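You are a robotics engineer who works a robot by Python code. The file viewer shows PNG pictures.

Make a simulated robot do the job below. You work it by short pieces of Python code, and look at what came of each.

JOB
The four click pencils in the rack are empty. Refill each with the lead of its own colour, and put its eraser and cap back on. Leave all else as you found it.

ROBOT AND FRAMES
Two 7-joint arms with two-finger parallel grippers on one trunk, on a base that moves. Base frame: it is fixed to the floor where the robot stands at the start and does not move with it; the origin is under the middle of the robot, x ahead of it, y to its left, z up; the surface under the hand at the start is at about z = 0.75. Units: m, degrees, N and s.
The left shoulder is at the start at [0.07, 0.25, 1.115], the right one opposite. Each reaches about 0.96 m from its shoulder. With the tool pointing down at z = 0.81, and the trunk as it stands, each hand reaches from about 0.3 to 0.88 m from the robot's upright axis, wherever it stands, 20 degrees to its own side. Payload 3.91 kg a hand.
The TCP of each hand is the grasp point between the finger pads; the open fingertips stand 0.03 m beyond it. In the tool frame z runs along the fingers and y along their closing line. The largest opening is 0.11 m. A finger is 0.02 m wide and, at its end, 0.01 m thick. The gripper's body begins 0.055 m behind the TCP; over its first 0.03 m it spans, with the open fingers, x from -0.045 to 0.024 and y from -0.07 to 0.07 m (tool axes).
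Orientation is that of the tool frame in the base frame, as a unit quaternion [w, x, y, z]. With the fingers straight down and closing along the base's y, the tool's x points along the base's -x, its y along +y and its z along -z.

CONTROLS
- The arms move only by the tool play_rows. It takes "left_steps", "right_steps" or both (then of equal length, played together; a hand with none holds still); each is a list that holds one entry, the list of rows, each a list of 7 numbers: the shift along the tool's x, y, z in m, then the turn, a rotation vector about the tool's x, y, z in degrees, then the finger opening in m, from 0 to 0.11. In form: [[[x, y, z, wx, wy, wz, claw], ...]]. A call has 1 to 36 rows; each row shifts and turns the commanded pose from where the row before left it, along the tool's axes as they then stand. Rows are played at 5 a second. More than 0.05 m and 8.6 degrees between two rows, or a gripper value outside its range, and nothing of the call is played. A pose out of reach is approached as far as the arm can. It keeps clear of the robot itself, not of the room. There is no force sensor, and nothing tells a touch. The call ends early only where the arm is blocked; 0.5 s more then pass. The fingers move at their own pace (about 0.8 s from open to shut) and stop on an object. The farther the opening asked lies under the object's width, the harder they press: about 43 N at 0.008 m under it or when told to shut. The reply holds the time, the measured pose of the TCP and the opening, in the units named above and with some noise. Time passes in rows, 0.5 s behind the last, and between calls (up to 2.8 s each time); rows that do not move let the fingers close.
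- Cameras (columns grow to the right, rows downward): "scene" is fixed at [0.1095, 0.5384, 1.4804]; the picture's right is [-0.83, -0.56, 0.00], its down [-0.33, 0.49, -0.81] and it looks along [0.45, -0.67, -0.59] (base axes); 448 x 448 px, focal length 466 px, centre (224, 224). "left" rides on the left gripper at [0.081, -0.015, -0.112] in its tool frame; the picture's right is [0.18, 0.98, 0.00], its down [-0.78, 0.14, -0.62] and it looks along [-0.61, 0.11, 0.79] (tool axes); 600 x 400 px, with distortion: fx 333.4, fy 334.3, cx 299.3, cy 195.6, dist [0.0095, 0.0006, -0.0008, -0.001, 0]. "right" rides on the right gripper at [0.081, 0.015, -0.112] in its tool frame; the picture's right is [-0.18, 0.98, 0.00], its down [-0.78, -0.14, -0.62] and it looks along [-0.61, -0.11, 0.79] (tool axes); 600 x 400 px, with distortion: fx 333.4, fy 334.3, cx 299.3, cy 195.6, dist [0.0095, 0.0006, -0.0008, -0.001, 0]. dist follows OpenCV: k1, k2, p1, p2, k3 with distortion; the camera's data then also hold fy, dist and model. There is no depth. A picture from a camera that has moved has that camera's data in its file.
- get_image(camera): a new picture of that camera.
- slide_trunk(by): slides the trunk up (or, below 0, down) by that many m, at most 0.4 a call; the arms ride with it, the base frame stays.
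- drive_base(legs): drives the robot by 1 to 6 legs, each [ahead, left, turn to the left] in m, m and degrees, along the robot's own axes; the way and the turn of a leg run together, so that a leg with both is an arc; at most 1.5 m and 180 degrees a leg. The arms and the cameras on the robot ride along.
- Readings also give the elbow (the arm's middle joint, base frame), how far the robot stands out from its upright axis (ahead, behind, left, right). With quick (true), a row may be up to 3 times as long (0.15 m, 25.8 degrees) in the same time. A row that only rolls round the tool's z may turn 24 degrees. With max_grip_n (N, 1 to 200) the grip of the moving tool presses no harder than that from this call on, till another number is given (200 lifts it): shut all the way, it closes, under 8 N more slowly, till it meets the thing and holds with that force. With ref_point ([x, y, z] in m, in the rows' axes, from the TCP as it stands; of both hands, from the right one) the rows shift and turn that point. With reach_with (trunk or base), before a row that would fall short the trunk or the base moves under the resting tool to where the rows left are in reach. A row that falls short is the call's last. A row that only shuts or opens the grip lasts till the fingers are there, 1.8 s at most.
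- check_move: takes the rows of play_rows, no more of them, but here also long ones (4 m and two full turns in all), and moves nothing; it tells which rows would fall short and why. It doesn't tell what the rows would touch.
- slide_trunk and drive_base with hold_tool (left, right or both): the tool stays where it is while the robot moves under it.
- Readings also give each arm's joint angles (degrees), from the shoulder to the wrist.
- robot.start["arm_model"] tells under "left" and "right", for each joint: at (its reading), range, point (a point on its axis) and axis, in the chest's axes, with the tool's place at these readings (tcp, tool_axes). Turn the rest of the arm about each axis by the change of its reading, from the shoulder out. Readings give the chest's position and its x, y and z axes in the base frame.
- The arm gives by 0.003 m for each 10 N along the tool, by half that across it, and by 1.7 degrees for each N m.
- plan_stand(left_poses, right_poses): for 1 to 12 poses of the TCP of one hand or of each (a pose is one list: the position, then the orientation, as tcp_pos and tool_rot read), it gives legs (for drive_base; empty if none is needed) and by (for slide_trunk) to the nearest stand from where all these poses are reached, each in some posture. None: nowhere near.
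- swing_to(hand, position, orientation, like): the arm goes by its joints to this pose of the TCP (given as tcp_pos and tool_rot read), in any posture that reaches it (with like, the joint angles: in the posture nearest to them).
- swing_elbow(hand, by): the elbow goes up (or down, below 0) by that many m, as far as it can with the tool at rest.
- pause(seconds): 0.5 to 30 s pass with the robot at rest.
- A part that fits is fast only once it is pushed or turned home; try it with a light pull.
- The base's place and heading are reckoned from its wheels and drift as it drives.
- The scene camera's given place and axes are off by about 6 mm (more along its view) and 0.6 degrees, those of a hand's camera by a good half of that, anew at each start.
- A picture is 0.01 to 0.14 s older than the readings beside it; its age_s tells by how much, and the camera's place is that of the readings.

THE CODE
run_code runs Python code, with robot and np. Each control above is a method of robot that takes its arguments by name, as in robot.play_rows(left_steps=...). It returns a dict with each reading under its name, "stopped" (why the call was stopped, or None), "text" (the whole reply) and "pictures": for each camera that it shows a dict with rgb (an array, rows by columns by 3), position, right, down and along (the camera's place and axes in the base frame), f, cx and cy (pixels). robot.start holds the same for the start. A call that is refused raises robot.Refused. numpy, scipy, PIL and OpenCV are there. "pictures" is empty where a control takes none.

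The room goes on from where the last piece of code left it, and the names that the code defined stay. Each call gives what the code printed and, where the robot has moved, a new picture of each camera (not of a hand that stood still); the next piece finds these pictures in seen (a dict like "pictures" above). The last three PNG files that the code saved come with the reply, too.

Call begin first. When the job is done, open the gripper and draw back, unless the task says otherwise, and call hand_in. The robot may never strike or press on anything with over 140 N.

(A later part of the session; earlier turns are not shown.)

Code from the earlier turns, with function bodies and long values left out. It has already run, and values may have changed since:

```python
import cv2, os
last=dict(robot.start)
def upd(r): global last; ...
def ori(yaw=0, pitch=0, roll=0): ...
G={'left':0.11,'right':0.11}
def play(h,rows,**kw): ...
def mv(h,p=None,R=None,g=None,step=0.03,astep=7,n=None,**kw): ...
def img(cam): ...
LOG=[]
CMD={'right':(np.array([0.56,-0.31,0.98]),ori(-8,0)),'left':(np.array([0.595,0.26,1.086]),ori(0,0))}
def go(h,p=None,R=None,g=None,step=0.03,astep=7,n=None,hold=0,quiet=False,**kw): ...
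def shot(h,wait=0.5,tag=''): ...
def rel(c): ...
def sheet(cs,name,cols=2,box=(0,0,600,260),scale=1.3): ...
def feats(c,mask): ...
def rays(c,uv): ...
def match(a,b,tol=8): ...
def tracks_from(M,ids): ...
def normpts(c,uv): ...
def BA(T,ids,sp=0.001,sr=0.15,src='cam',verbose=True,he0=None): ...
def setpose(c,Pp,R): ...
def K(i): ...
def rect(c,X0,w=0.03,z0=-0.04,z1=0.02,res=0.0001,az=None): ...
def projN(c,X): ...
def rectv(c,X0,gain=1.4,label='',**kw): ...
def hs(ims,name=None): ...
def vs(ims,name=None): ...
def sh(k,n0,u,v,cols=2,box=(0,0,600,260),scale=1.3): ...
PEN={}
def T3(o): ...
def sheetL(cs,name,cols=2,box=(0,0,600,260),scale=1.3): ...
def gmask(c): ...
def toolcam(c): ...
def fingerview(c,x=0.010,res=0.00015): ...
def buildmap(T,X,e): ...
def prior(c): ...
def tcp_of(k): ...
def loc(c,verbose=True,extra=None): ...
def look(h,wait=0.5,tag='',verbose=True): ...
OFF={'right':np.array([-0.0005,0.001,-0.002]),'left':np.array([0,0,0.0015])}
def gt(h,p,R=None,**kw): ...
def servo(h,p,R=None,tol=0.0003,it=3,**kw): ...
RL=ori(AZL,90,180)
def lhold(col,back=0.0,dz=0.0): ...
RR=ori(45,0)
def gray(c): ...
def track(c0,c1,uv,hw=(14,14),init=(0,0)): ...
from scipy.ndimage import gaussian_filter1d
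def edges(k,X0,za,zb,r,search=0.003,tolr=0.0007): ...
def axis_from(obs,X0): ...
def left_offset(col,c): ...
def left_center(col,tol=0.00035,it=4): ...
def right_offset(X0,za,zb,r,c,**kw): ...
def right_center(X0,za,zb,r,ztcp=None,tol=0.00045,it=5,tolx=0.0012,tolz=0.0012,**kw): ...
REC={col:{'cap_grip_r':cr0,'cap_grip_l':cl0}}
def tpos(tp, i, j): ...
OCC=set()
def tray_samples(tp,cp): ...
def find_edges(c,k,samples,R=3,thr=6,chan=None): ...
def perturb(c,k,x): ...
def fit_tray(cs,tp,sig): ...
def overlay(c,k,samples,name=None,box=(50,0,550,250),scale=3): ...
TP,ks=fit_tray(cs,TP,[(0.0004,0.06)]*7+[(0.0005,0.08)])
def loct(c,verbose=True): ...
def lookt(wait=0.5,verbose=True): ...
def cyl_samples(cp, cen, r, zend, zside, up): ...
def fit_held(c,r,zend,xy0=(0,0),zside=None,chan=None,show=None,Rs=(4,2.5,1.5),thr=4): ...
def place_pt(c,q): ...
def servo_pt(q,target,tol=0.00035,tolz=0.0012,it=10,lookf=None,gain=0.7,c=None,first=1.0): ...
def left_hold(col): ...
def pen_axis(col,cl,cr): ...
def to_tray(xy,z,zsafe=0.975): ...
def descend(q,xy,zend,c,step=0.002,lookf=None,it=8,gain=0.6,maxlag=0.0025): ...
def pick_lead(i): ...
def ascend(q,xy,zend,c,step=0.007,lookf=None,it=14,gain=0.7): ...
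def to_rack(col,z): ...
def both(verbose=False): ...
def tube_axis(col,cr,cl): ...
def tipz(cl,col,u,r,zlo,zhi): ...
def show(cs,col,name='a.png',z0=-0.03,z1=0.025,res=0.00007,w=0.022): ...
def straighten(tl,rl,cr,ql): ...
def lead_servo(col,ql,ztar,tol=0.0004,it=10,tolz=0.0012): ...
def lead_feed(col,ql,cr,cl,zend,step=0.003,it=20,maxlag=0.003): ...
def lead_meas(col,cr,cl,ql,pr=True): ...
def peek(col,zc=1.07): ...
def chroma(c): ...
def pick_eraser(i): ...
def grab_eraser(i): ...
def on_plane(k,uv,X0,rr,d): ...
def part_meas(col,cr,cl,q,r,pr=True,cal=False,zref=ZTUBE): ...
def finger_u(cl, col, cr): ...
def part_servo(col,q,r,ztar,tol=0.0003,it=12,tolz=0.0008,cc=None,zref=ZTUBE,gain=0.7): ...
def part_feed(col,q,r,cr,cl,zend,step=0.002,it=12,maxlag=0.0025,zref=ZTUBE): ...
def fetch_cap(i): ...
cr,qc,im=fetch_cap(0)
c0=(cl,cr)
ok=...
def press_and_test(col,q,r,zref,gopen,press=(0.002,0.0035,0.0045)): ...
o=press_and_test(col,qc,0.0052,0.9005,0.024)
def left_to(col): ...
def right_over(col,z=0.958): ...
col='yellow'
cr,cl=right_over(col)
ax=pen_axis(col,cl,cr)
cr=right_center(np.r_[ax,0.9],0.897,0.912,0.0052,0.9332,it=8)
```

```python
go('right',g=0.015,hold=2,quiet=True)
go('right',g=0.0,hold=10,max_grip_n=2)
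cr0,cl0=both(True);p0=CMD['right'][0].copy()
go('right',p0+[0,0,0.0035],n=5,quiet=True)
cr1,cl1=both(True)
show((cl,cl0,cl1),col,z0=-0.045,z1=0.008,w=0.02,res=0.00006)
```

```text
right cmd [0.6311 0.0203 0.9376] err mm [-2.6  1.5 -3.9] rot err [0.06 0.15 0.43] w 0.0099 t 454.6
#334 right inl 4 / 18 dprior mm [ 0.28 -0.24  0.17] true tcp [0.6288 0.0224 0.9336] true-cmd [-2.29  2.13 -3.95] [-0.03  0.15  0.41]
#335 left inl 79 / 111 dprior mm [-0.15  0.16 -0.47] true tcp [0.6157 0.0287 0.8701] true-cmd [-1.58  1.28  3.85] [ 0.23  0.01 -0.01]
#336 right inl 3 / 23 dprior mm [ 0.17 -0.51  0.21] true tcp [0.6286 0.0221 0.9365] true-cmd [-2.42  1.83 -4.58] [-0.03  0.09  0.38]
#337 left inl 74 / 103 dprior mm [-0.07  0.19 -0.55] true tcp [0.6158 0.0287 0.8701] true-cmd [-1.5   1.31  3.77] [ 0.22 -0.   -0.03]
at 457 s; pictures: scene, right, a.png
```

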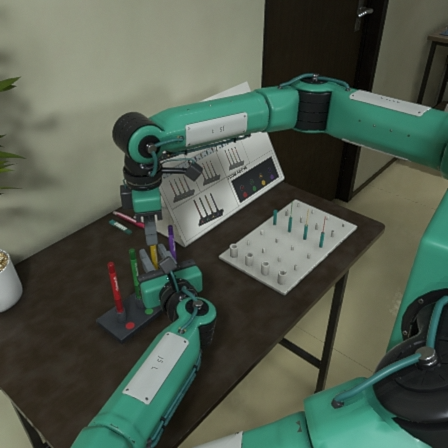

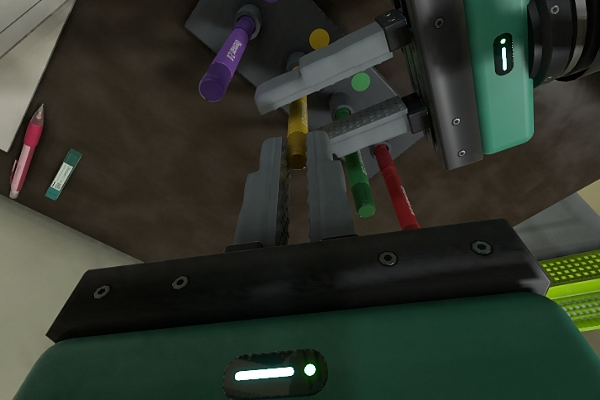

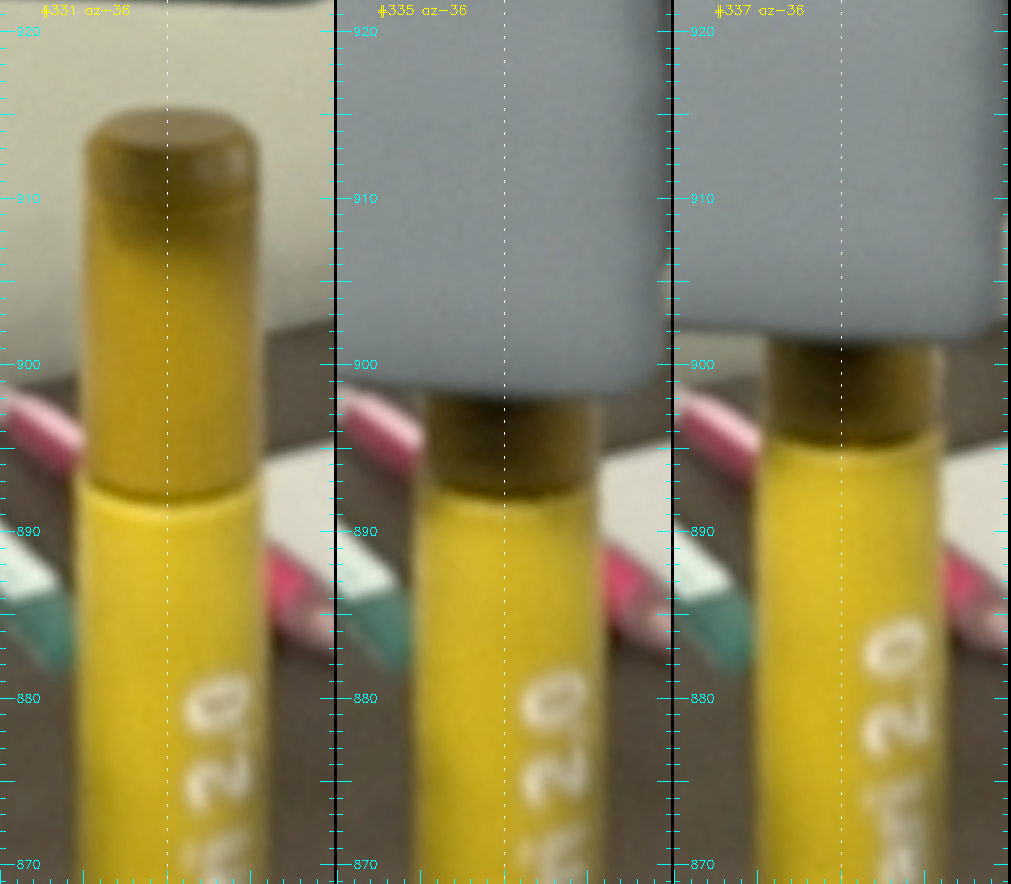

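```python
go('right',p0-[0,0,0.0003],n=5,quiet=True)
go('right',g=0.024,hold=6,quiet=True,max_grip_n=20)
go('right',p0+[0,0,0.024],quiet=True,step=0.005)
def pull_test(col,zt=0.9335,r=0.0052,za=0.897,zb=0.912,gopen=0.024,gpre=0.015,name='a.png'):
    cr,cl=right_over(col)
    ax=pen_axis(col,cl,cr);print('axis',ax)
    gt('right',np.r_[ax,zt+0.003],RR,step=0.006,quiet=True)
    cr=right_center(np.r_[ax,0.9],za,zb,r,zt,it=8,tolz=0.0008)
    go('right',g=gpre,hold=2,quiet=True)
    go('right',g=0.0,hold=10,max_grip_n=2,quiet=True)
    cr0,cl0=both();p0=CMD['right'][0].copy()
    go('right',p0+[0,0,0.003],n=5,quiet=True)
    cr1,cl1=both()
    go('right',p0-[0,0,0.0005],n=5,quiet=True)
    go('right',g=gopen,hold=6,quiet=True,max_grip_n=20)
    go('right',p0+[0,0,0.024],quiet=True,step=0.005)
    cr2,cl2=both()
    show((cl,cl0,cl1,cl2),col,z0=-0.045,z1=0.008,w=0.02,res=0.00006,name=name)
    return cl,cl0,cl1,cl2
o=pull_test('purple')
```

```text
#338 right inl 6 / 32 dprior mm [ 0.12 -0.6   0.23] true tcp [ 0.623  -0.0251  0.9568] true-cmd [-1.55  3.64 -4.22] [-0.15  0.21  0.42]
#339 left inl 70 / 100 dprior mm [-0.23  0.13 -0.45] true tcp [0.6156 0.0285 0.8702] true-cmd [-1.66  1.05  3.86] [ 0.24 -0.02 -0.  ]
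axis [ 0.6219 -0.0274]
#340 right inl 4 / 22 dprior mm [-0.01 -0.5   0.16] true tcp [ 0.6225 -0.0291  0.937 ] true-cmd [-0.86  1.98 -3.71] [-0.14  0.26  0.43]
  part seen: u 0.55 w 10.60 s 0.106; in right tool mm [-0.77  1.06 32.51]
#341 right inl 8 / 29 dprior mm [ 0.25 -0.06 -0.02] true tcp [ 0.6202 -0.0287  0.9343] true-cmd [-3.1   1.48 -3.58] [-0.12  0.25  0.44]
  part seen: u -0.10 w 11.00 s 0.104; in right tool mm [-2.23 -0.27 29.82]
#342 right inl 9 / 24 dprior mm [-0.33 -0.56 -0.21] true tcp [ 0.6217 -0.0278  0.9346] true-cmd [-2.85  1.43 -2.64] [-0.11  0.26  0.42]
  part seen: u 0.22 w 10.25 s 0.097; in right tool mm [-0.48 -0.19 30.1 ]
#343 right inl 9 / 35 dprior mm [ 0.33 -0.35  0.31] true tcp [ 0.6227 -0.0273  0.9332] true-cmd [-2.16  1.76 -3.16] [-0.14  0.28  0.42]
  part seen: u 0.25 w 10.30 s 0.125; in right tool mm [ 0.56  0.19 28.71]
at 481 s; pictures: scene, right, a.png
```

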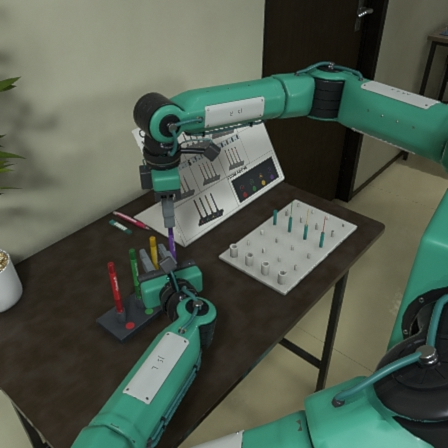

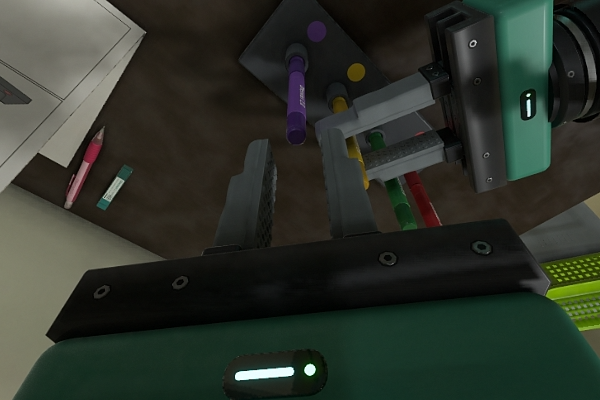

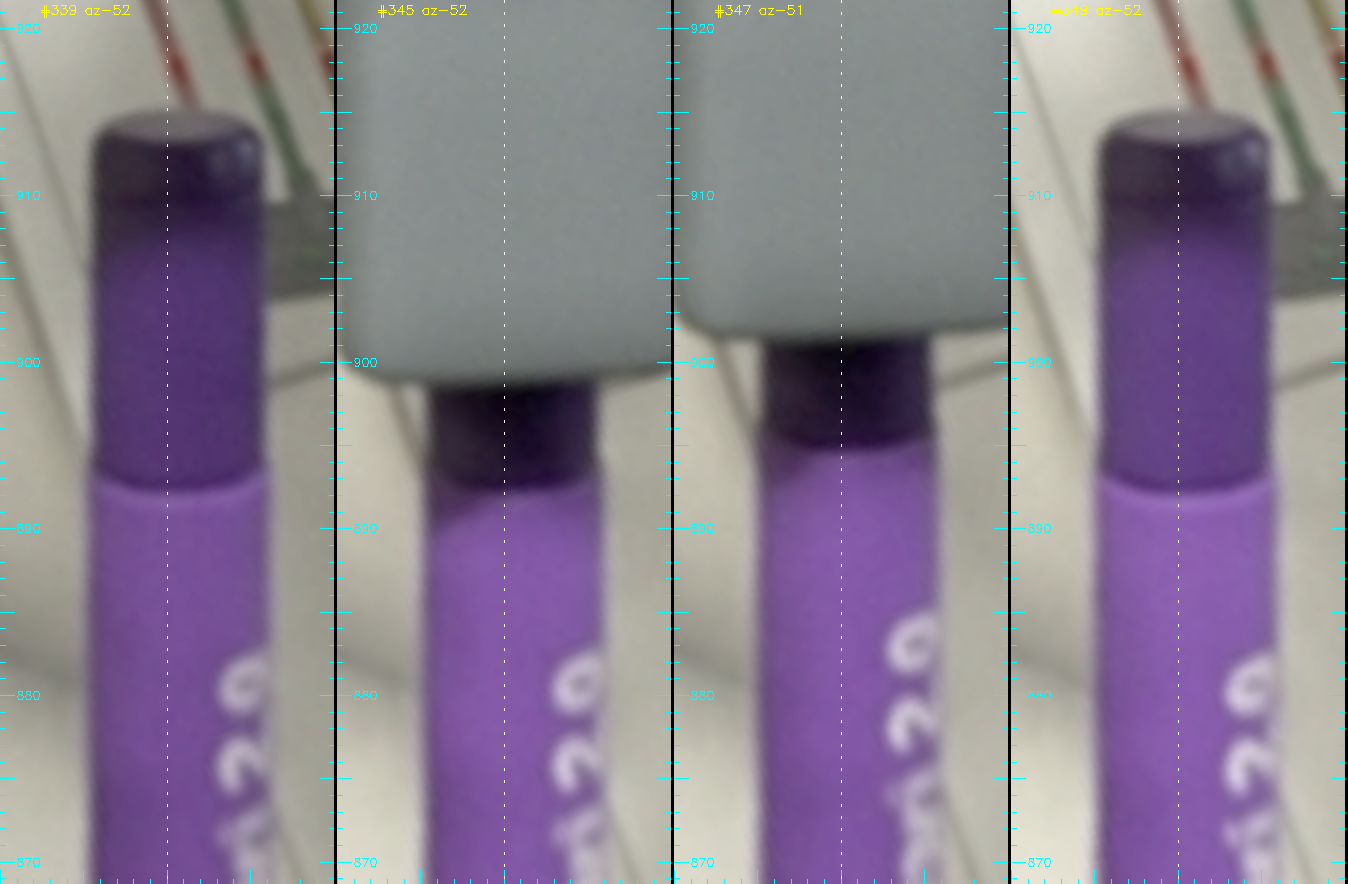

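```python
def top_press(col,ztop,over=0.0045):
    go('right',g=0.0,hold=5,quiet=True,max_grip_n=20)
    cr,cl=both();OFF['right']=cr['true'][0]-cr['cmd'][0]
    u=edges(cl['k'],PEN[col],0.886,0.891,0.0056,tolr=0.0005)
    gt('right',np.r_[PEN[col][:2],ztop+0.0295+0.004],RR,step=0.006,quiet=True)
    cr=look('right',verbose=False);OFF['right']=cr['true'][0]-cr['cmd'][0];off0=OFF['right'][2]
    gt('right',np.r_[PEN[col][:2],ztop+0.0295-0.001],RR,n=4,quiet=True)
    for i in range(4):
        go('right',CMD['right'][0]-[0,0,0.0018],n=2,quiet=True)
        cr=look('right',verbose=False);lag=(cr['true'][0]-cr['cmd'][0])[2]-off0
        print('   press: tip z %.4f lag %.1f mm'%(cr['true'][0][2]-0.0295,lag*1e3),np.round((cr['true'][0][:2]-PEN[col][:2])*1e3,1))
        if lag>over-0.0007: break
    cl=look('left',wait=0,verbose=False)
    gt('right',np.r_[PEN[col][:2],ztop+0.0295+0.014],RR,step=0.004,quiet=True)
    return cl
def pull_test(col,zt=0.9335,r=0.0052,za=0.897,zb=0.912,gopen=0.024,gpre=0.015,name='a.png',lift=0.008,extra=()):
    go('right',g=gopen,hold=3,quiet=True)
    cr,cl=both();OFF['right']=cr['true'][0]-cr['cmd'][0]
    ax=pen_axis(col,cl,cr);print('axis',ax)
    gt('right',np.r_[ax,zt+0.003],RR,step=0.006,quiet=True)
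    cr=right_center(np.r_[ax,0.9],za,zb,r,zt,it=8,tolz=0.0008)
    go('right',g=gpre,hold=2,quiet=True)
    go('right',g=0.0,hold=10,max_grip_n=2,quiet=True)
    cr0,cl0=both();p0=CMD['right'][0].copy()
    go('right',p0+[0,0,lift],n=8,quiet=True,hold=8)
    cr1,cl1=both()
    go('right',p0-[0,0,0.0005],n=8,quiet=True)
    go('right',g=gopen,hold=6,quiet=True,max_grip_n=20)
    go('right',p0+[0,0,0.024],quiet=True,step=0.005)
    cr2,cl2=both()
    show(tuple(extra)+(cl,cl0,cl1,cl2),col,z0=-0.045,z1=0.008,w=0.018,res=0.00007,name=name)
    return cl,cl0,cl1,cl2
cp=top_press('purple',0.9139)
o=pull_test('purple',extra=(cp,))
```

```text
press: tip z 0.9146 lag 3.5 mm [-0.3 -0.9]
   press: tip z 0.9144 lag 5.1 mm [-0.5 -1.3]
axis [ 0.6221 -0.0278]
#358 right inl 9 / 28 dprior mm [-0.3  -0.53 -0.07] true tcp [ 0.6214 -0.0268  0.9371] true-cmd [-2.67  2.27 -2.71] [ 0.18 -0.08  0.38]
  part seen: u -0.63 w 11.05 s 0.099; in right tool mm [ 0.23 -0.66 32.61]
#359 right inl 8 / 27 dprior mm [-0.28 -0.43  0.17] true tcp [ 0.6223 -0.0263  0.9333] true-cmd [-1.99  3.25 -3.66] [ 0.17 -0.11  0.36]
  part seen: u 0.25 w 10.90 s 0.117; in right tool mm [ 1.41 -1.24 28.77]
#360 right inl 10 / 30 dprior mm [ 0.04 -0.07  0.16] true tcp [ 0.6229 -0.0283  0.9326] true-cmd [-1.32  2.48 -4.54] [ 0.2  -0.04  0.36]
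  part seen: u 0.25 w 10.30 s 0.127; in right tool mm [ 0.32  0.6  28.07]
#361 right inl 8 / 28 dprior mm [ 0.44 -0.53  0.22] true tcp [ 0.6212 -0.0284  0.9338] true-cmd [-2.48  2.23 -4.05] [ 0.19 -0.05  0.41]
  part seen: u -0.10 w 10.40 s 0.112; in right tool mm [-0.95 -0.11 29.31]
at 510 s; pictures: scene, a.png
```

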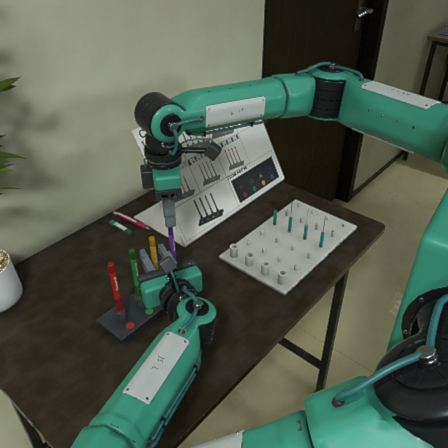

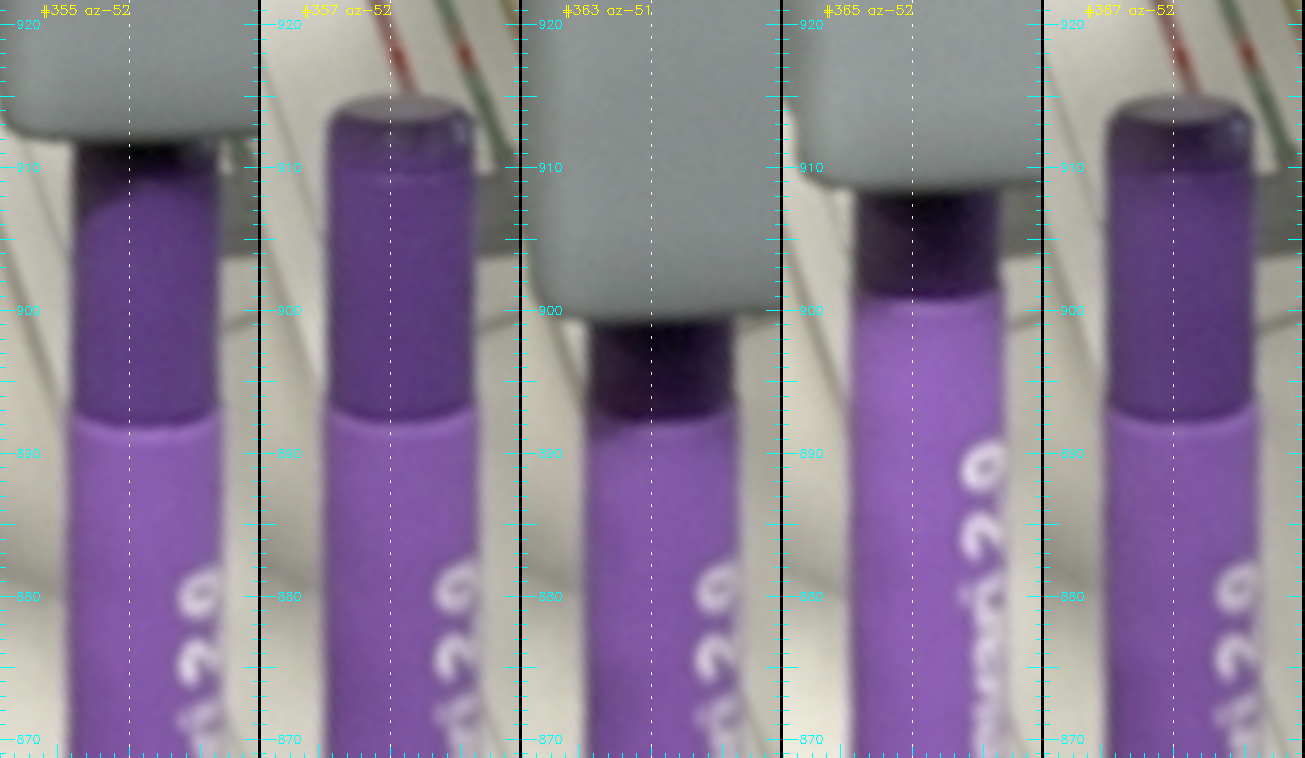

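```python
def pull_cap(col):
    G['right']=0.024
    cr,cl=right_over(col);REC.setdefault(col,{}).setdefault('start',cl)
    left_hold(col)
    cr,cl=both();ax=pen_axis(col,cl,cr);print('axis',ax)
    gt('right',np.r_[ax,0.936],RR,step=0.006,quiet=True)
    cr=right_center(np.r_[ax,0.9],0.897,0.912,0.0052,0.9332,it=10)
    go('right',g=0.015,hold=2,quiet=True)
    go('right',g=0.0,hold=5,max_grip_n=20,quiet=True)
    print('width',last['right_gripper_width'])
    cr0,cl0=both()
    go('right',CMD['right'][0]+[0,0,0.004],n=4,quiet=True)
    cr1,cl1=both()
    go('right',CMD['right'][0]+[0,0,0.008],n=6,quiet=True);upd(robot.pause(seconds=0.5))
    go('right',CMD['right'][0]+[0,0,0.012],n=6,quiet=True)
    cr,cl=both(True);REC[col]['eraser0']=cl
    zc=cr['true'][0][2]-0.039
    a=edges(cl['k'],PEN[col],zc+0.002,zc+0.004,0.0052)
    zl=tipz(cl,col,a[0],0.0052,zc-0.004,zc+0.002)+0.0052*(cl['k']['position'][2]-zc)/0.128
    print('cap z in tool: by grip %.4f by left %.4f'%(cr0['true'][0][2]-0.8939,cr['true'][0][2]-zl))
    show((cl0,cl1,cl,cr),col,z0=-0.04,z1=0.02,w=0.024)
    return (cr0['true'][0][2]-0.8939+cr['true'][0][2]-zl)/2
col='yellow'
zq=pull_cap(col)
```

```text
#368 right inl 5 / 23 dprior mm [ 0.32 -0.07  0.14] true tcp [0.6282 0.0229 0.9573] true-cmd [-1.92  2.19 -3.71] [0.06 0.09 0.44]
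#369 left inl 71 / 107 dprior mm [-0.27  0.26 -0.46] true tcp [0.6156 0.0288 0.8702] true-cmd [-1.65  1.38  3.86] [0.25 0.02 0.  ]
#370 left inl 74 / 104 dprior mm [-0.25  0.16 -0.36] true tcp [0.6156 0.0287 0.8702] true-cmd [-1.68  1.28  3.96] [0.25 0.03 0.01]
  barrel seen: u -0.15 w 10.50; in left tool mm [ 1.79 -0.79 14.1 ]
#371 left inl 82 / 121 dprior mm [-0.21  0.16 -0.04] true tcp [0.6163 0.0288 0.8688] true-cmd [-1.21  0.95  2.49] [ 0.2  -0.01 -0.09]
  barrel seen: u -0.55 w 10.50; in left tool mm [ 3.24 -0.8  13.57]
#372 left inl 81 / 121 dprior mm [-0.13  0.19 -0.27] true tcp [0.6164 0.0286 0.8676] true-cmd [-1.39  0.3   1.32] [ 0.2  -0.03 -0.07]
  barrel seen: u -0.40 w 10.50; in left tool mm [ 4.4  -0.82 13.38]
#373 left inl 79 / 113 dprior mm [ 0.04  0.65 -0.89] true tcp [0.6169 0.0293 0.8679] true-cmd [-1.09  0.64  1.61] [ 0.22 -0.02 -0.03]
  barrel seen: u -0.35 w 10.50; in left tool mm [ 4.12  0.18 13.29]
  left width 0.01
axis [0.6284 0.0234]
#376 right inl 3 / 16 dprior mm [ 0.51 -0.04  0.21] true tcp [0.6285 0.0242 0.9354] true-cmd [-1.8   2.9  -4.35] [0.07 0.06 0.37]
  part seen: u 0.30 w 10.60 s 0.259; in right tool mm [ 0.64 -0.75 30.86]
#377 right inl 5 / 18 dprior mm [-0.09 -0.29  0.12] true tcp [0.6282 0.0236 0.9343] true-cmd [-2.14  3.09 -3.7 ] [0.08 0.05 0.4 ]
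  part seen: u 0.50 w 10.60 s 0.239; in right tool mm [ 0.13 -0.8  29.78]
#378 right inl 5 / 15 dprior mm [ 0.07 -0.42  0.13] true tcp [0.6296 0.0229 0.9324] true-cmd [-1.11  2.78 -4.72] [0.07 0.08 0.39]
  part seen: u 0.42 w 10.45 s 0.267; in right tool mm [ 0.5   0.78 27.9 ]
#379 right inl 3 / 20 dprior mm [ 0.25 -0.14  0.27] true tcp [0.6283 0.0229 0.9325] true-cmd [-1.75  2.65 -5.29] [0.11 0.15 0.34]
  part seen: u 0.50 w 10.60 s 0.233; in right tool mm [-0.38 -0.25 27.97]
width 0.0103
#384 right inl 4 / 21 dprior mm [ 0.45 -0.32  0.2 ] true tcp [0.6268 0.0233 0.957 ] true-cmd [-3.28  3.04 -4.74] [0.03 0.01 0.38]
#385 left inl 83 / 114 dprior mm [-0.04 -0.33  0.37] true tcp [0.6166 0.0291 0.8682] true-cmd [-1.45  0.43  1.91] [-0.07  0.34 -0.08]
cap z in tool: by grip 0.0396 by left 0.0387
at 533 s; pictures: scene, right, left, a.png
```

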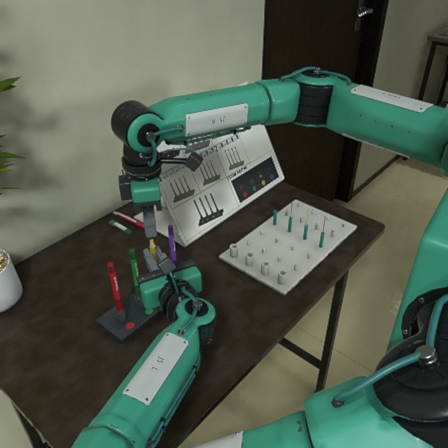

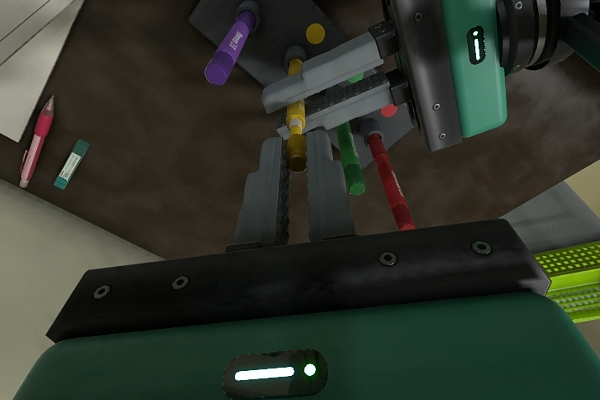

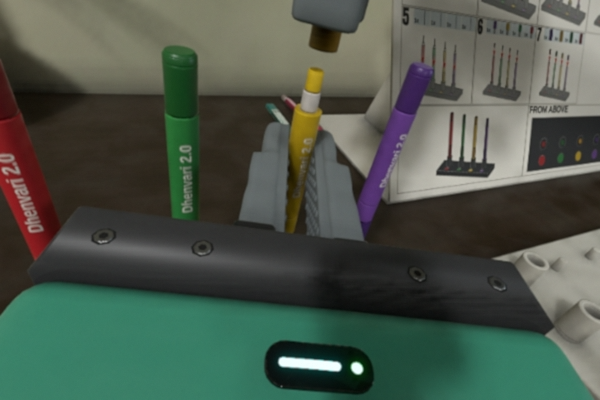

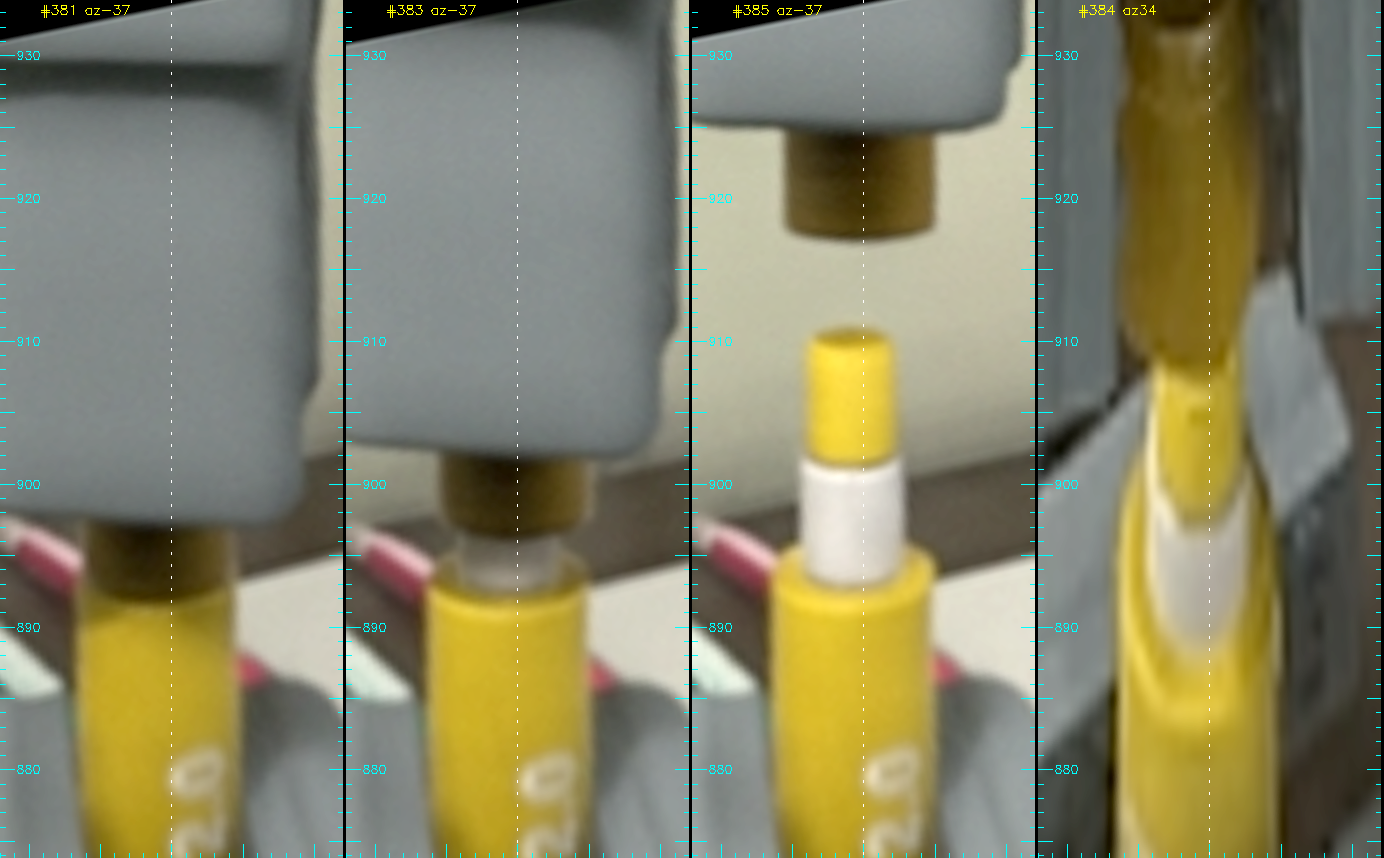

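```python
def left_offset(col,c):
    k=c['k'];u,w,rr,d,s=edges(k,PEN[col],0.885,0.891,0.0056,tolr=0.0004)
    Q=np.r_[PEN[col][:2],0.888]+u*rr;p,R=c['true'];q=R.T@(Q-p)
    print('  barrel seen: u %.2f w %.2f; in left tool mm'%(u*1000,w*1000),np.round(q*1000,2));return q
def park_cap(i,zq):
    go('left',g=0.028,hold=3,quiet=True)
    pg=tpos(TP,i,1)
    to_tray(pg,0.7665+zq+0.022)
    c=lookt();print(c['q'])
    q,im=fit_held(c,0.0052,zq)
    c,ok=servo_pt(q,np.r_[pg,0.773],tol=0.001,tolz=0.0015,c=c,it=4)
    q,im=fit_held(c,0.0052,zq)
    c,ok=servo_pt(q,np.r_[pg,0.7685],tol=0.00045,tolz=0.001,c=c,it=14)
    if ok: c,ok=descend(q,pg,0.7590,c,step=0.0025,maxlag=0.003)
    q1,im1=fit_held(c,0.0052,zq)
    if ok and np.linalg.norm(q1-q)<0.0005:
        go('right',g=0.022,hold=3,quiet=True)
        go('right',CMD['right'][0]+[0,0,0.04],step=0.01,quiet=True)
        c=lookt()
    else: ok=False
    hs([im,im1,rectv(c['k'],np.r_[pg,0.77],z0=-0.03,z1=0.025,res=0.00008,w=0.04,gain=1.0)],'a.png')
    return ok
ok=park_cap(2,zq-0.0002);print(ok)
```

```text
#386 tray n 122 med 0.20 dprior [ 2.06 -1.61 -0.05] true tcp [ 0.4407 -0.433   0.8249] true-cmd [ 0.97  1.3  -6.06] [-0.23 -0.11  0.37]
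[71.0, 82.0, -86.5, 120.1, -100.5, 78.1, -134.0]
  held at tool mm [-0.58  0.09] n 13 med 0.10
   #386 err mm [ 0.13  0.46 12.95] off [ 1.   1.3 -6.1]
   #387 err mm [ 0.82 -0.88  1.6 ] off [ 1.7  0.3 -5.7]
   #388 err mm [ 0.04 -0.49  1.29] off [ 1.6  0.  -4.9]
  held at tool mm [-0.66  0.29] n 11 med 0.18
   #388 err mm [ 0.14 -0.3   5.79] off [ 1.6  0.  -4.9]
   #389 err mm [ 0.23  0.43 -0.23] off [ 1.7  0.6 -5.7]
   #390 err mm [ 0.25  0.43 -0.2 ] off [ 1.9  0.9 -5.7]
   #391 err mm [-0.38 -0.09 -0.4 ] off [ 1.4  0.6 -5.9]
   #392 xy err [-0.41 -1.18] z 0.7661 off [ 1.2 -0.5 -5.4]
   #393 xy err [-0.29 -0.08] z 0.7640 off [ 1.1 -0.1 -5. ]
   #394 xy err [ 0.53 -0.7 ] z 0.7628 off [ 1.7 -0.8 -3.7]
   #395 xy err [ 0.57 -0.5 ] z 0.7602 off [ 2.1 -1.  -3.8]
   #396 xy err [-0.13 -0.08] z 0.7578 off [ 1.7 -0.9 -5.1]
  held at tool mm [-0.46  0.28] n 13 med 0.18
#397 tray n 114 med 0.20 dprior [2.25 0.17 0.04] true tcp [ 0.4396 -0.4317  0.8373] true-cmd [ 0.98  1.11 -4.51] [-0.11 -0.05  0.38]
True
at 557 s; pictures: scene, right, left, a.png
```

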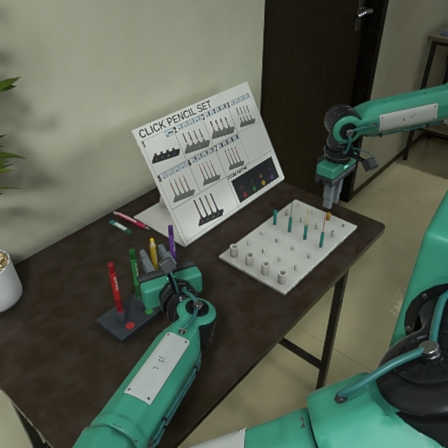

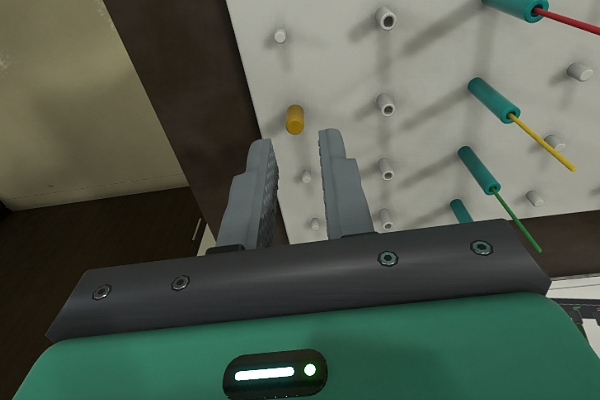

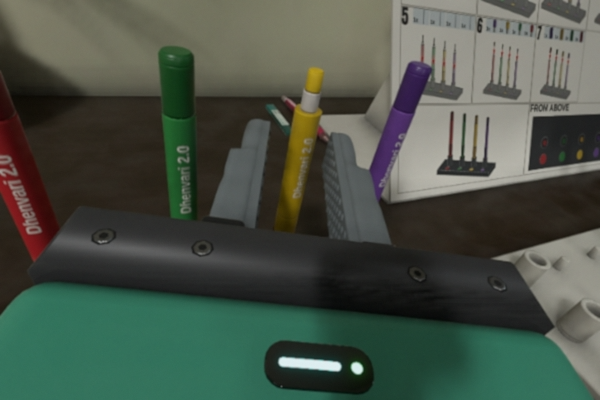

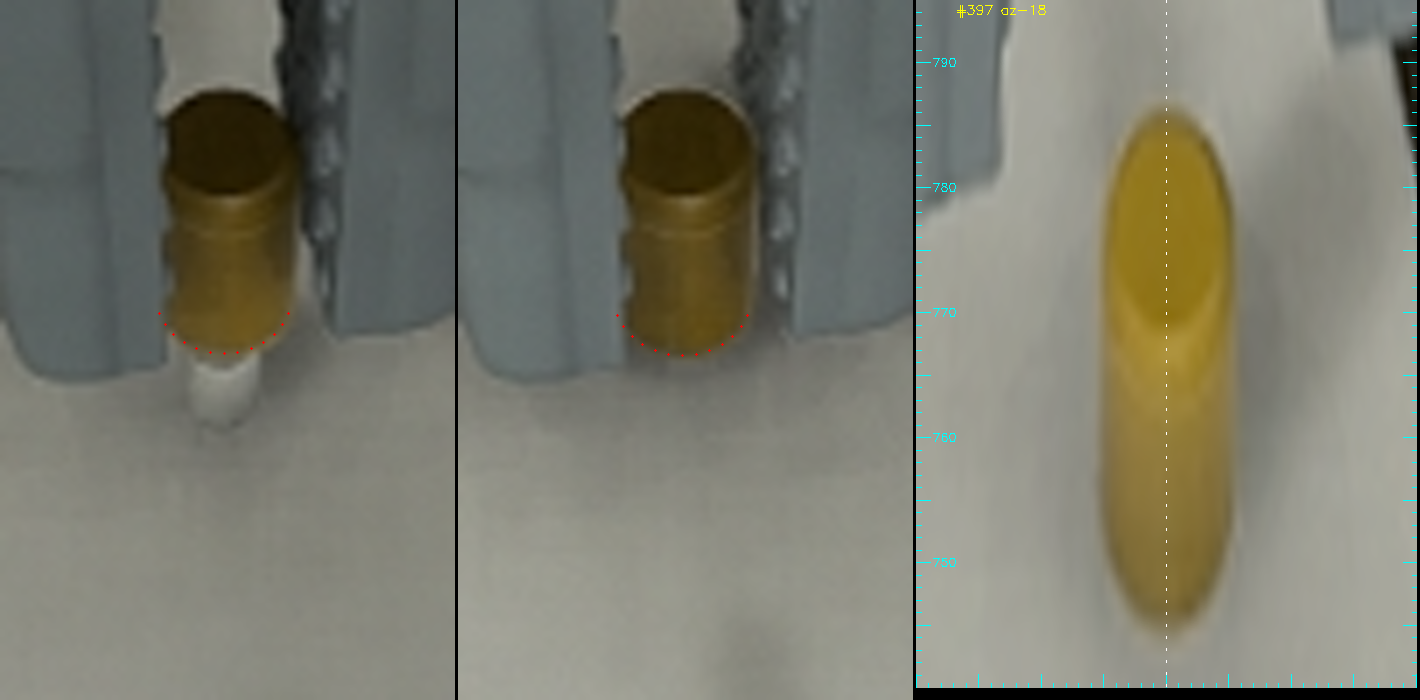

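```python
TP[0]-=0.0015
def finger_z(cl,col,cr):
    # true height of the right fingertips from the near finger's lower outline
    zf=cr['true'][0][2]-0.030;zc=cl['k']['position'][2];D=np.linalg.norm((PEN[col]-cl['k']['position'])[:2]);f=D/(D-cr['w']/2-0.008)
    zp=zc-(zc-zf)*f
    im,us,zs,rr,d=rect(cl['k'],np.r_[PEN[col][:2],0],w=0.03,z0=zp-0.003,z1=zp+0.003,res=0.00005)
    out=[]
    for a,b in((-0.009,-0.0065),(-0.002,0.002)):
        g=np.linalg.norm(gaussian_filter1d(np.sqrt(im[:,(us>a)&(us<b)].astype(float).mean(1)+4),4,axis=0,order=1),axis=1)
        out.append(zc-(zc-zs[g.argmax()])/f)
    return out
for a,b in ((95,96),(97,98),(99,100),(101,102),(103,104),(235,236),(249,250)): print(a,LOG[a]['true'][0][2]-0.03,np.round(finger_z(LOG[b],'purple',LOG[a]),4))
def pre_eraser(col):
    G['right']=0.018
    to_rack(col,0.955)
    left_hold(col)
    cr,cl=both();OFF['right']=cr['true'][0]-cr['cmd'][0];ax=pen_axis(col,cl,cr);print('axis',ax)
    gt('right',np.r_[ax,0.9365],RR,step=0.005,quiet=True)
    cr=right_center(np.r_[ax,0.9],0.878,0.888,0.0056,0.9333,tolz=0.0005,it=12,tolr=0.0005)
    cl=look('left',wait=0);print('finger z',finger_z(cl,col,cr))
    show((cl,cr),col,z0=-0.04,z1=0.015,w=0.04)
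    return cr,cl
cr,cl=pre_eraser(col)
```

```text
95 0.9030974011489458 [0.9031 0.9026]
97 0.9032842018663594 [0.9012 0.903 ]
99 0.9079483264817679 [0.9081 0.9062]
101 0.9172016878161996 [0.9164 0.916 ]
103 0.9277352253691499 [0.9278 0.9282]
235 0.903189613857672 [0.9032 0.9031]
249 0.9035009978237902 [0.9033 0.9032]
#398 left inl 79 / 113 dprior mm [-0.41  0.75  0.01] true tcp [0.6168 0.0298 0.8678] true-cmd [-1.25  1.11  1.49] [ 0.13 -0.05 -0.12]
  barrel seen: u -0.13 w 11.15; in left tool mm [20.22  0.68 13.64]
#399 left inl 82 / 119 dprior mm [0.09 0.87 0.15] true tcp [0.6156 0.0293 0.868 ] true-cmd [-2.01  1.18  1.7 ] [ 0.16 -0.04 -0.08]
  barrel seen: u 0.07 w 11.15; in left tool mm [20.02 -0.15 14.3 ]
  left width 0.0097
axis [0.6293 0.0225]
#402 right inl 3 / 18 dprior mm [ 0.51 -0.13  0.26] true tcp [0.6287 0.0217 0.935 ] true-cmd [-3.55  1.44 -4.65] [-0.04 -0.09  0.47]
  part seen: u -0.58 w 11.35 s 0.281; in right tool mm [-1.12  0.83 52.03]
#403 right inl 3 / 18 dprior mm [ 0.34 -0.32  0.2 ] true tcp [0.6305 0.0231 0.9324] true-cmd [-1.87  1.93 -5.87] [-0.03 -0.1   0.37]
  part seen: u 0.05 w 11.50 s 0.266; in right tool mm [ 1.31  0.49 49.43]
#404 right inl 3 / 21 dprior mm [ 0.03 -0.08  0.06] true tcp [0.6293 0.0222 0.9338] true-cmd [-2.22  1.46 -5.17] [-0.05 -0.06  0.47]
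  part seen: u -0.13 w 11.35 s 0.269; in right tool mm [-0.26  0.37 50.82]
#405 right inl 4 / 16 dprior mm [0.33 0.14 0.2 ] true tcp [0.6297 0.023  0.9337] true-cmd [-1.77  1.87 -4.92] [-0.04 -0.07  0.46]
  part seen: u -0.18 w 11.55 s 0.303; in right tool mm [ 0.54  0.2  50.65]
#406 left inl 74 / 110 dprior mm [ 0.51 -0.07  0.06] true tcp [0.6162 0.0291 0.8677] true-cmd [-1.41  1.    1.37] [-0.08  0.23 -0.15]
finger z [np.float64(0.9029601716531372), np.float64(0.9036550040324228)]
at 575 s; pictures: scene, right, left, a.png
```

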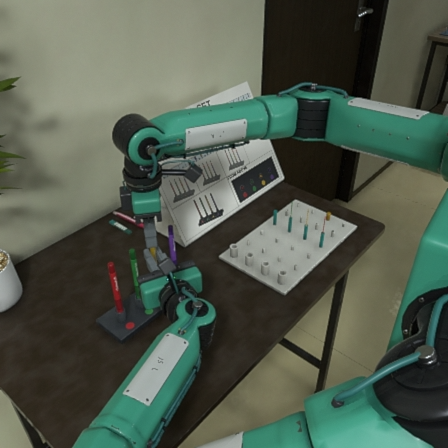

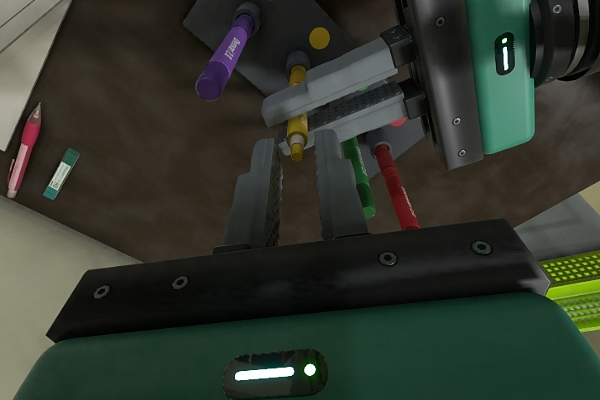

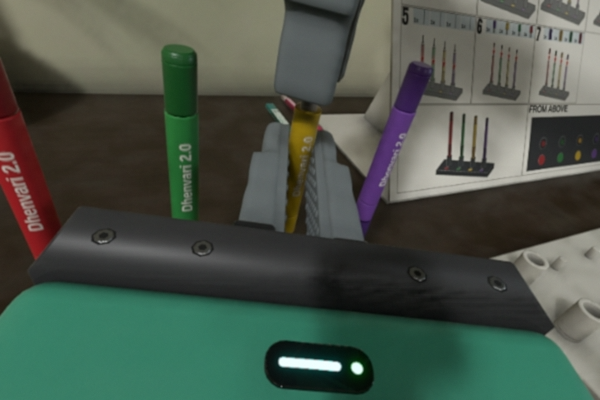

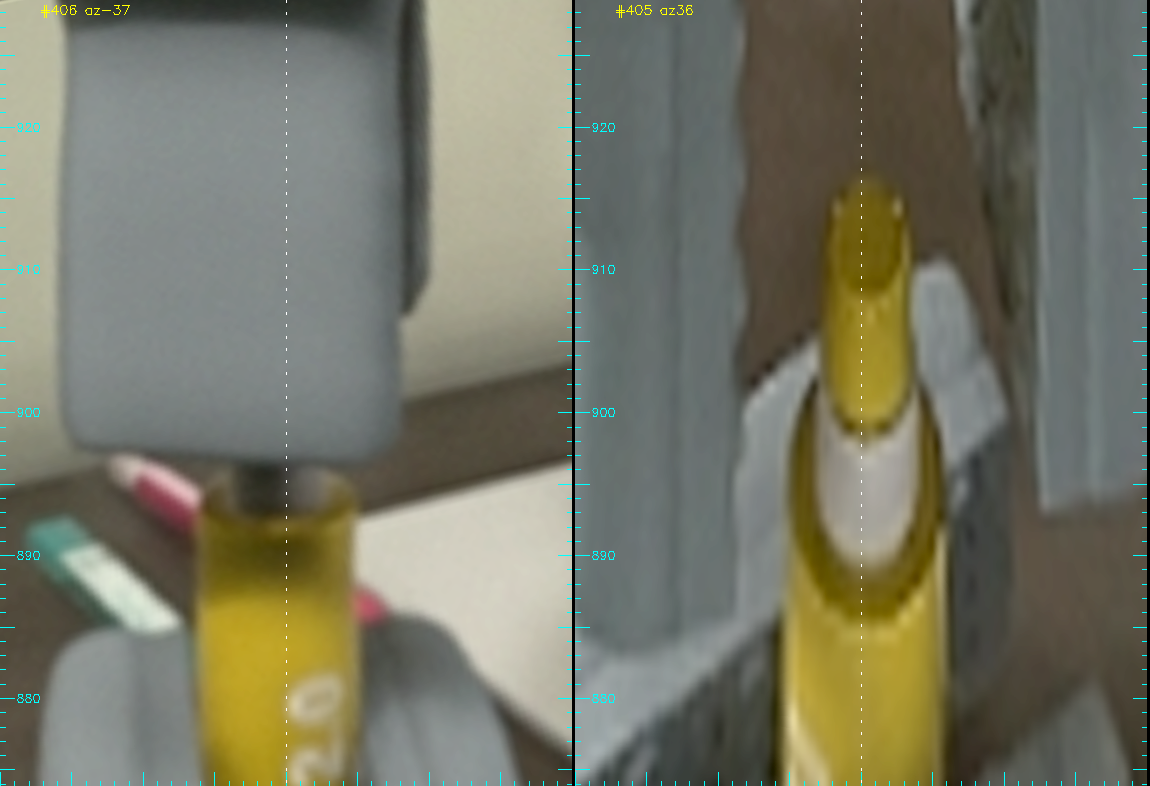

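```python
def pull_eraser(col):
    go('right',g=0.011,hold=2,quiet=True)
    go('right',g=0.0,hold=5,max_grip_n=20,quiet=True);print('width',last['right_gripper_width'])
    if not 0.004<last['right_gripper_width']<0.0058: return None
    cr0,cl0=both();REC[col]['er_grip_l']=cl0
    go('right',CMD['right'][0]+[0,0,0.005],n=5,quiet=True)
    cr1,cl1=both()
    go('right',CMD['right'][0]+[0,0,0.008],n=5,quiet=True);upd(robot.pause(seconds=0.5))
    go('right',CMD['right'][0]+[0,0,0.008],n=3,quiet=True)
    cr,cl=both(True)
    zc=cr['true'][0][2]-0.0385
    a=edges(cl['k'],PEN[col],zc+0.0018,zc+0.004,0.0017,tolr=0.0003,search=0.005)
    zl=tipz(cl,col,a[0],0.0017,zc-0.003,zc+0.002)+0.0003
    fz=finger_z(cl,col,cr)
    print('stem tip z %.4f, finger z'%zl,np.round(fz,4),'by grip %.4f'%(cr0['true'][0][2]-0.8948),'by tcp %.4f'%(cr['true'][0][2]-zl))
    show((cl0,cl1,cl,cr),col,z0=-0.04,z1=0.02,w=0.024)
    return 0.0293+fz[0]-zl
for a,b in ((101,102),(103,104),(219,220)):
    zc=LOG[a]['true'][0][2]-0.0385;e_=edges(LOG[b]['k'],PEN['purple'],zc+0.0018,zc+0.004,0.0017,tolr=0.0003,search=0.005)
    print(0.0293+np.array(finger_z(LOG[b],'purple',LOG[a]))-tipz(LOG[b],'purple',e_[0],0.0017,zc-0.003,zc+0.002)-0.0003)
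zq=pull_eraser(col);print(zq)
```

```text
[0.0375 0.0371]
[0.0373 0.0378]
[0.0369 0.0365]
width 0.0045
#411 right inl 5 / 29 dprior mm [ 0.13 -0.14  0.15] true tcp [0.63   0.023  0.9558] true-cmd [-1.39  1.91 -3.82] [-0.31  0.16  0.39]
#412 left inl 86 / 128 dprior mm [0.39 0.04 0.23] true tcp [0.6161 0.0292 0.8678] true-cmd [-1.54  1.1   1.55] [-0.08  0.26 -0.14]
stem tip z 0.9164, finger z [0.9258 0.9249] by grip 0.0392 by tcp 0.0393
0.03864999999999996
at 583 s; pictures: scene, right, left, a.png
```

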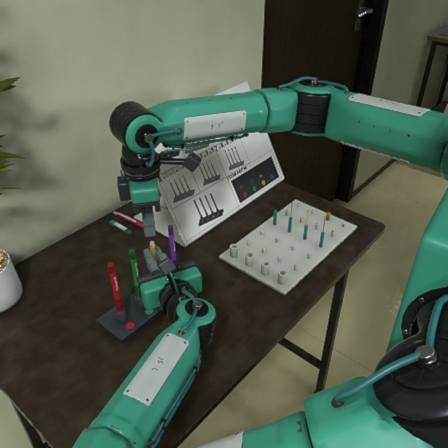

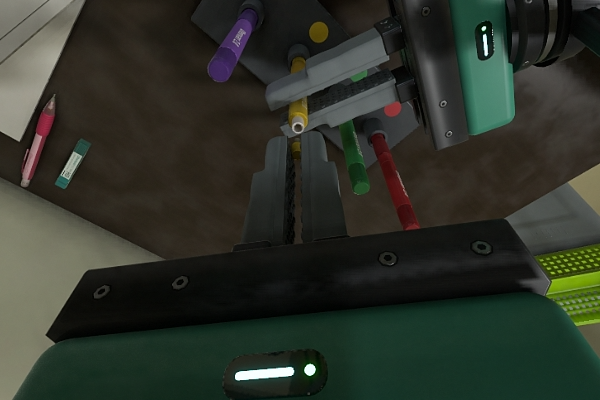

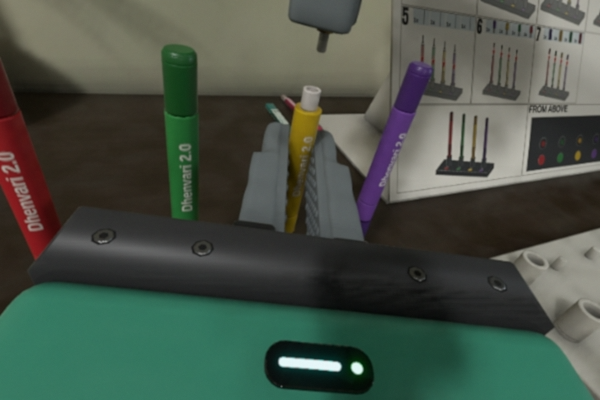

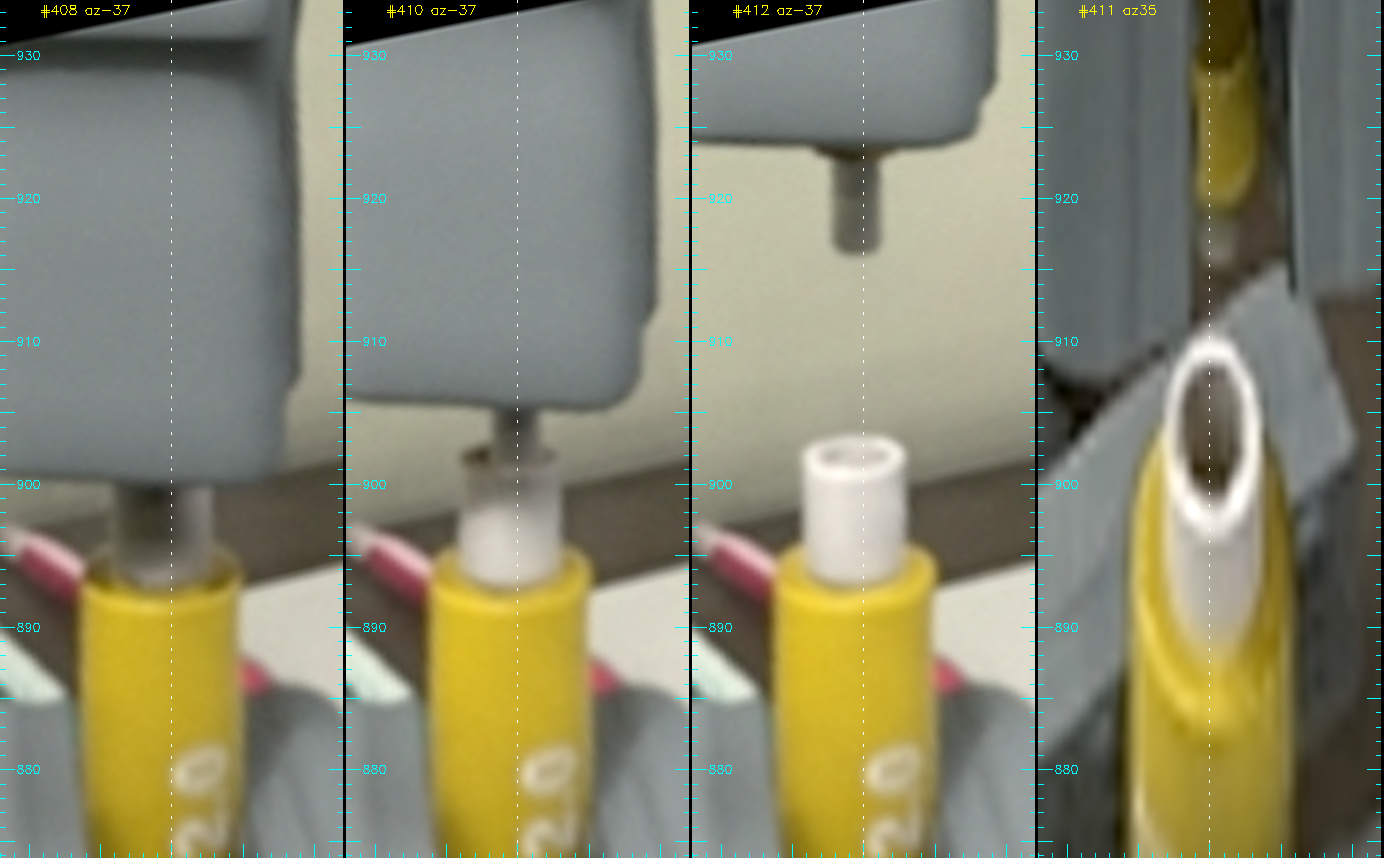

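```python
def park_eraser_a(i,zq):
    go('left',g=0.028,hold=3,quiet=True)
    so=tpos(TP,i,0)
    to_tray(so,0.774+zq+0.03)
    c=lookt()
    q1,im1=fit_held(c,0.0017,zq,thr=2)
    q2,im2=fit_held(c,0.003,zq-0.0068,chan=chroma(c))
    if np.linalg.norm(q1[:2]-q2[:2])>0.0006: hs([im1,im2],'a.png');return c,None,False
    q=np.r_[(q1[:2]+q2[:2])/2,zq]
    c,ok=park_eraser_b(i,q,c,[im1,im2]);return c,q,ok
def park_eraser_b(i,q,c,ims=[]):
    so=tpos(TP,i,0)
    c,ok=servo_pt(q,np.r_[so,0.780],tol=0.0008,c=c,it=4)
    c,ok=servo_pt(q,np.r_[so,0.7755],tol=0.0003,tolz=0.0008,c=c,it=16)
    ims=ims+[overlay(c,c['k'],np.r_[so,0.774][None],box=(265,85,330,185),scale=7)]
    if ok: c,ok=descend(q,so,0.7682,c,maxlag=0.0025)
    q3,im3=fit_held(c,0.003,q[2]-0.0068,chan=chroma(c));ims.append(im3)
    if ok and np.linalg.norm(q3[:2]-q[:2])<0.0007:
        go('right',g=0.016,hold=3,quiet=True);OCC.add(i)
        go('right',CMD['right'][0]+[0,0,0.02],step=0.01,quiet=True)
        c=lookt();ims.append(rectv(c['k'],np.r_[so,0.775],z0=-0.03,z1=0.02,res=0.00007,w=0.02,gain=1.0))
    else: ok=False
    hs([cv2.resize(x,None,fx=0.7,fy=0.7,interpolation=cv2.INTER_AREA) for x in ims],'a.png')
    return c,ok
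cr,q,ok=park_eraser_a(2,zq);print(q,ok)
```

```text
#413 tray n 120 med 0.16 dprior [ 0.97 -0.86 -0.37] true tcp [ 0.4443 -0.3818  0.8396] true-cmd [-0.45 -1.1  -6.5 ] [-0.15 -0.19  0.64]
  held at tool mm [-0.43 -0.33] n 12 med 0.31
  held at tool mm [1.12 0.3 ] n 9 med 0.06
None False
at 592 s; pictures: scene, right, left, a.png
```

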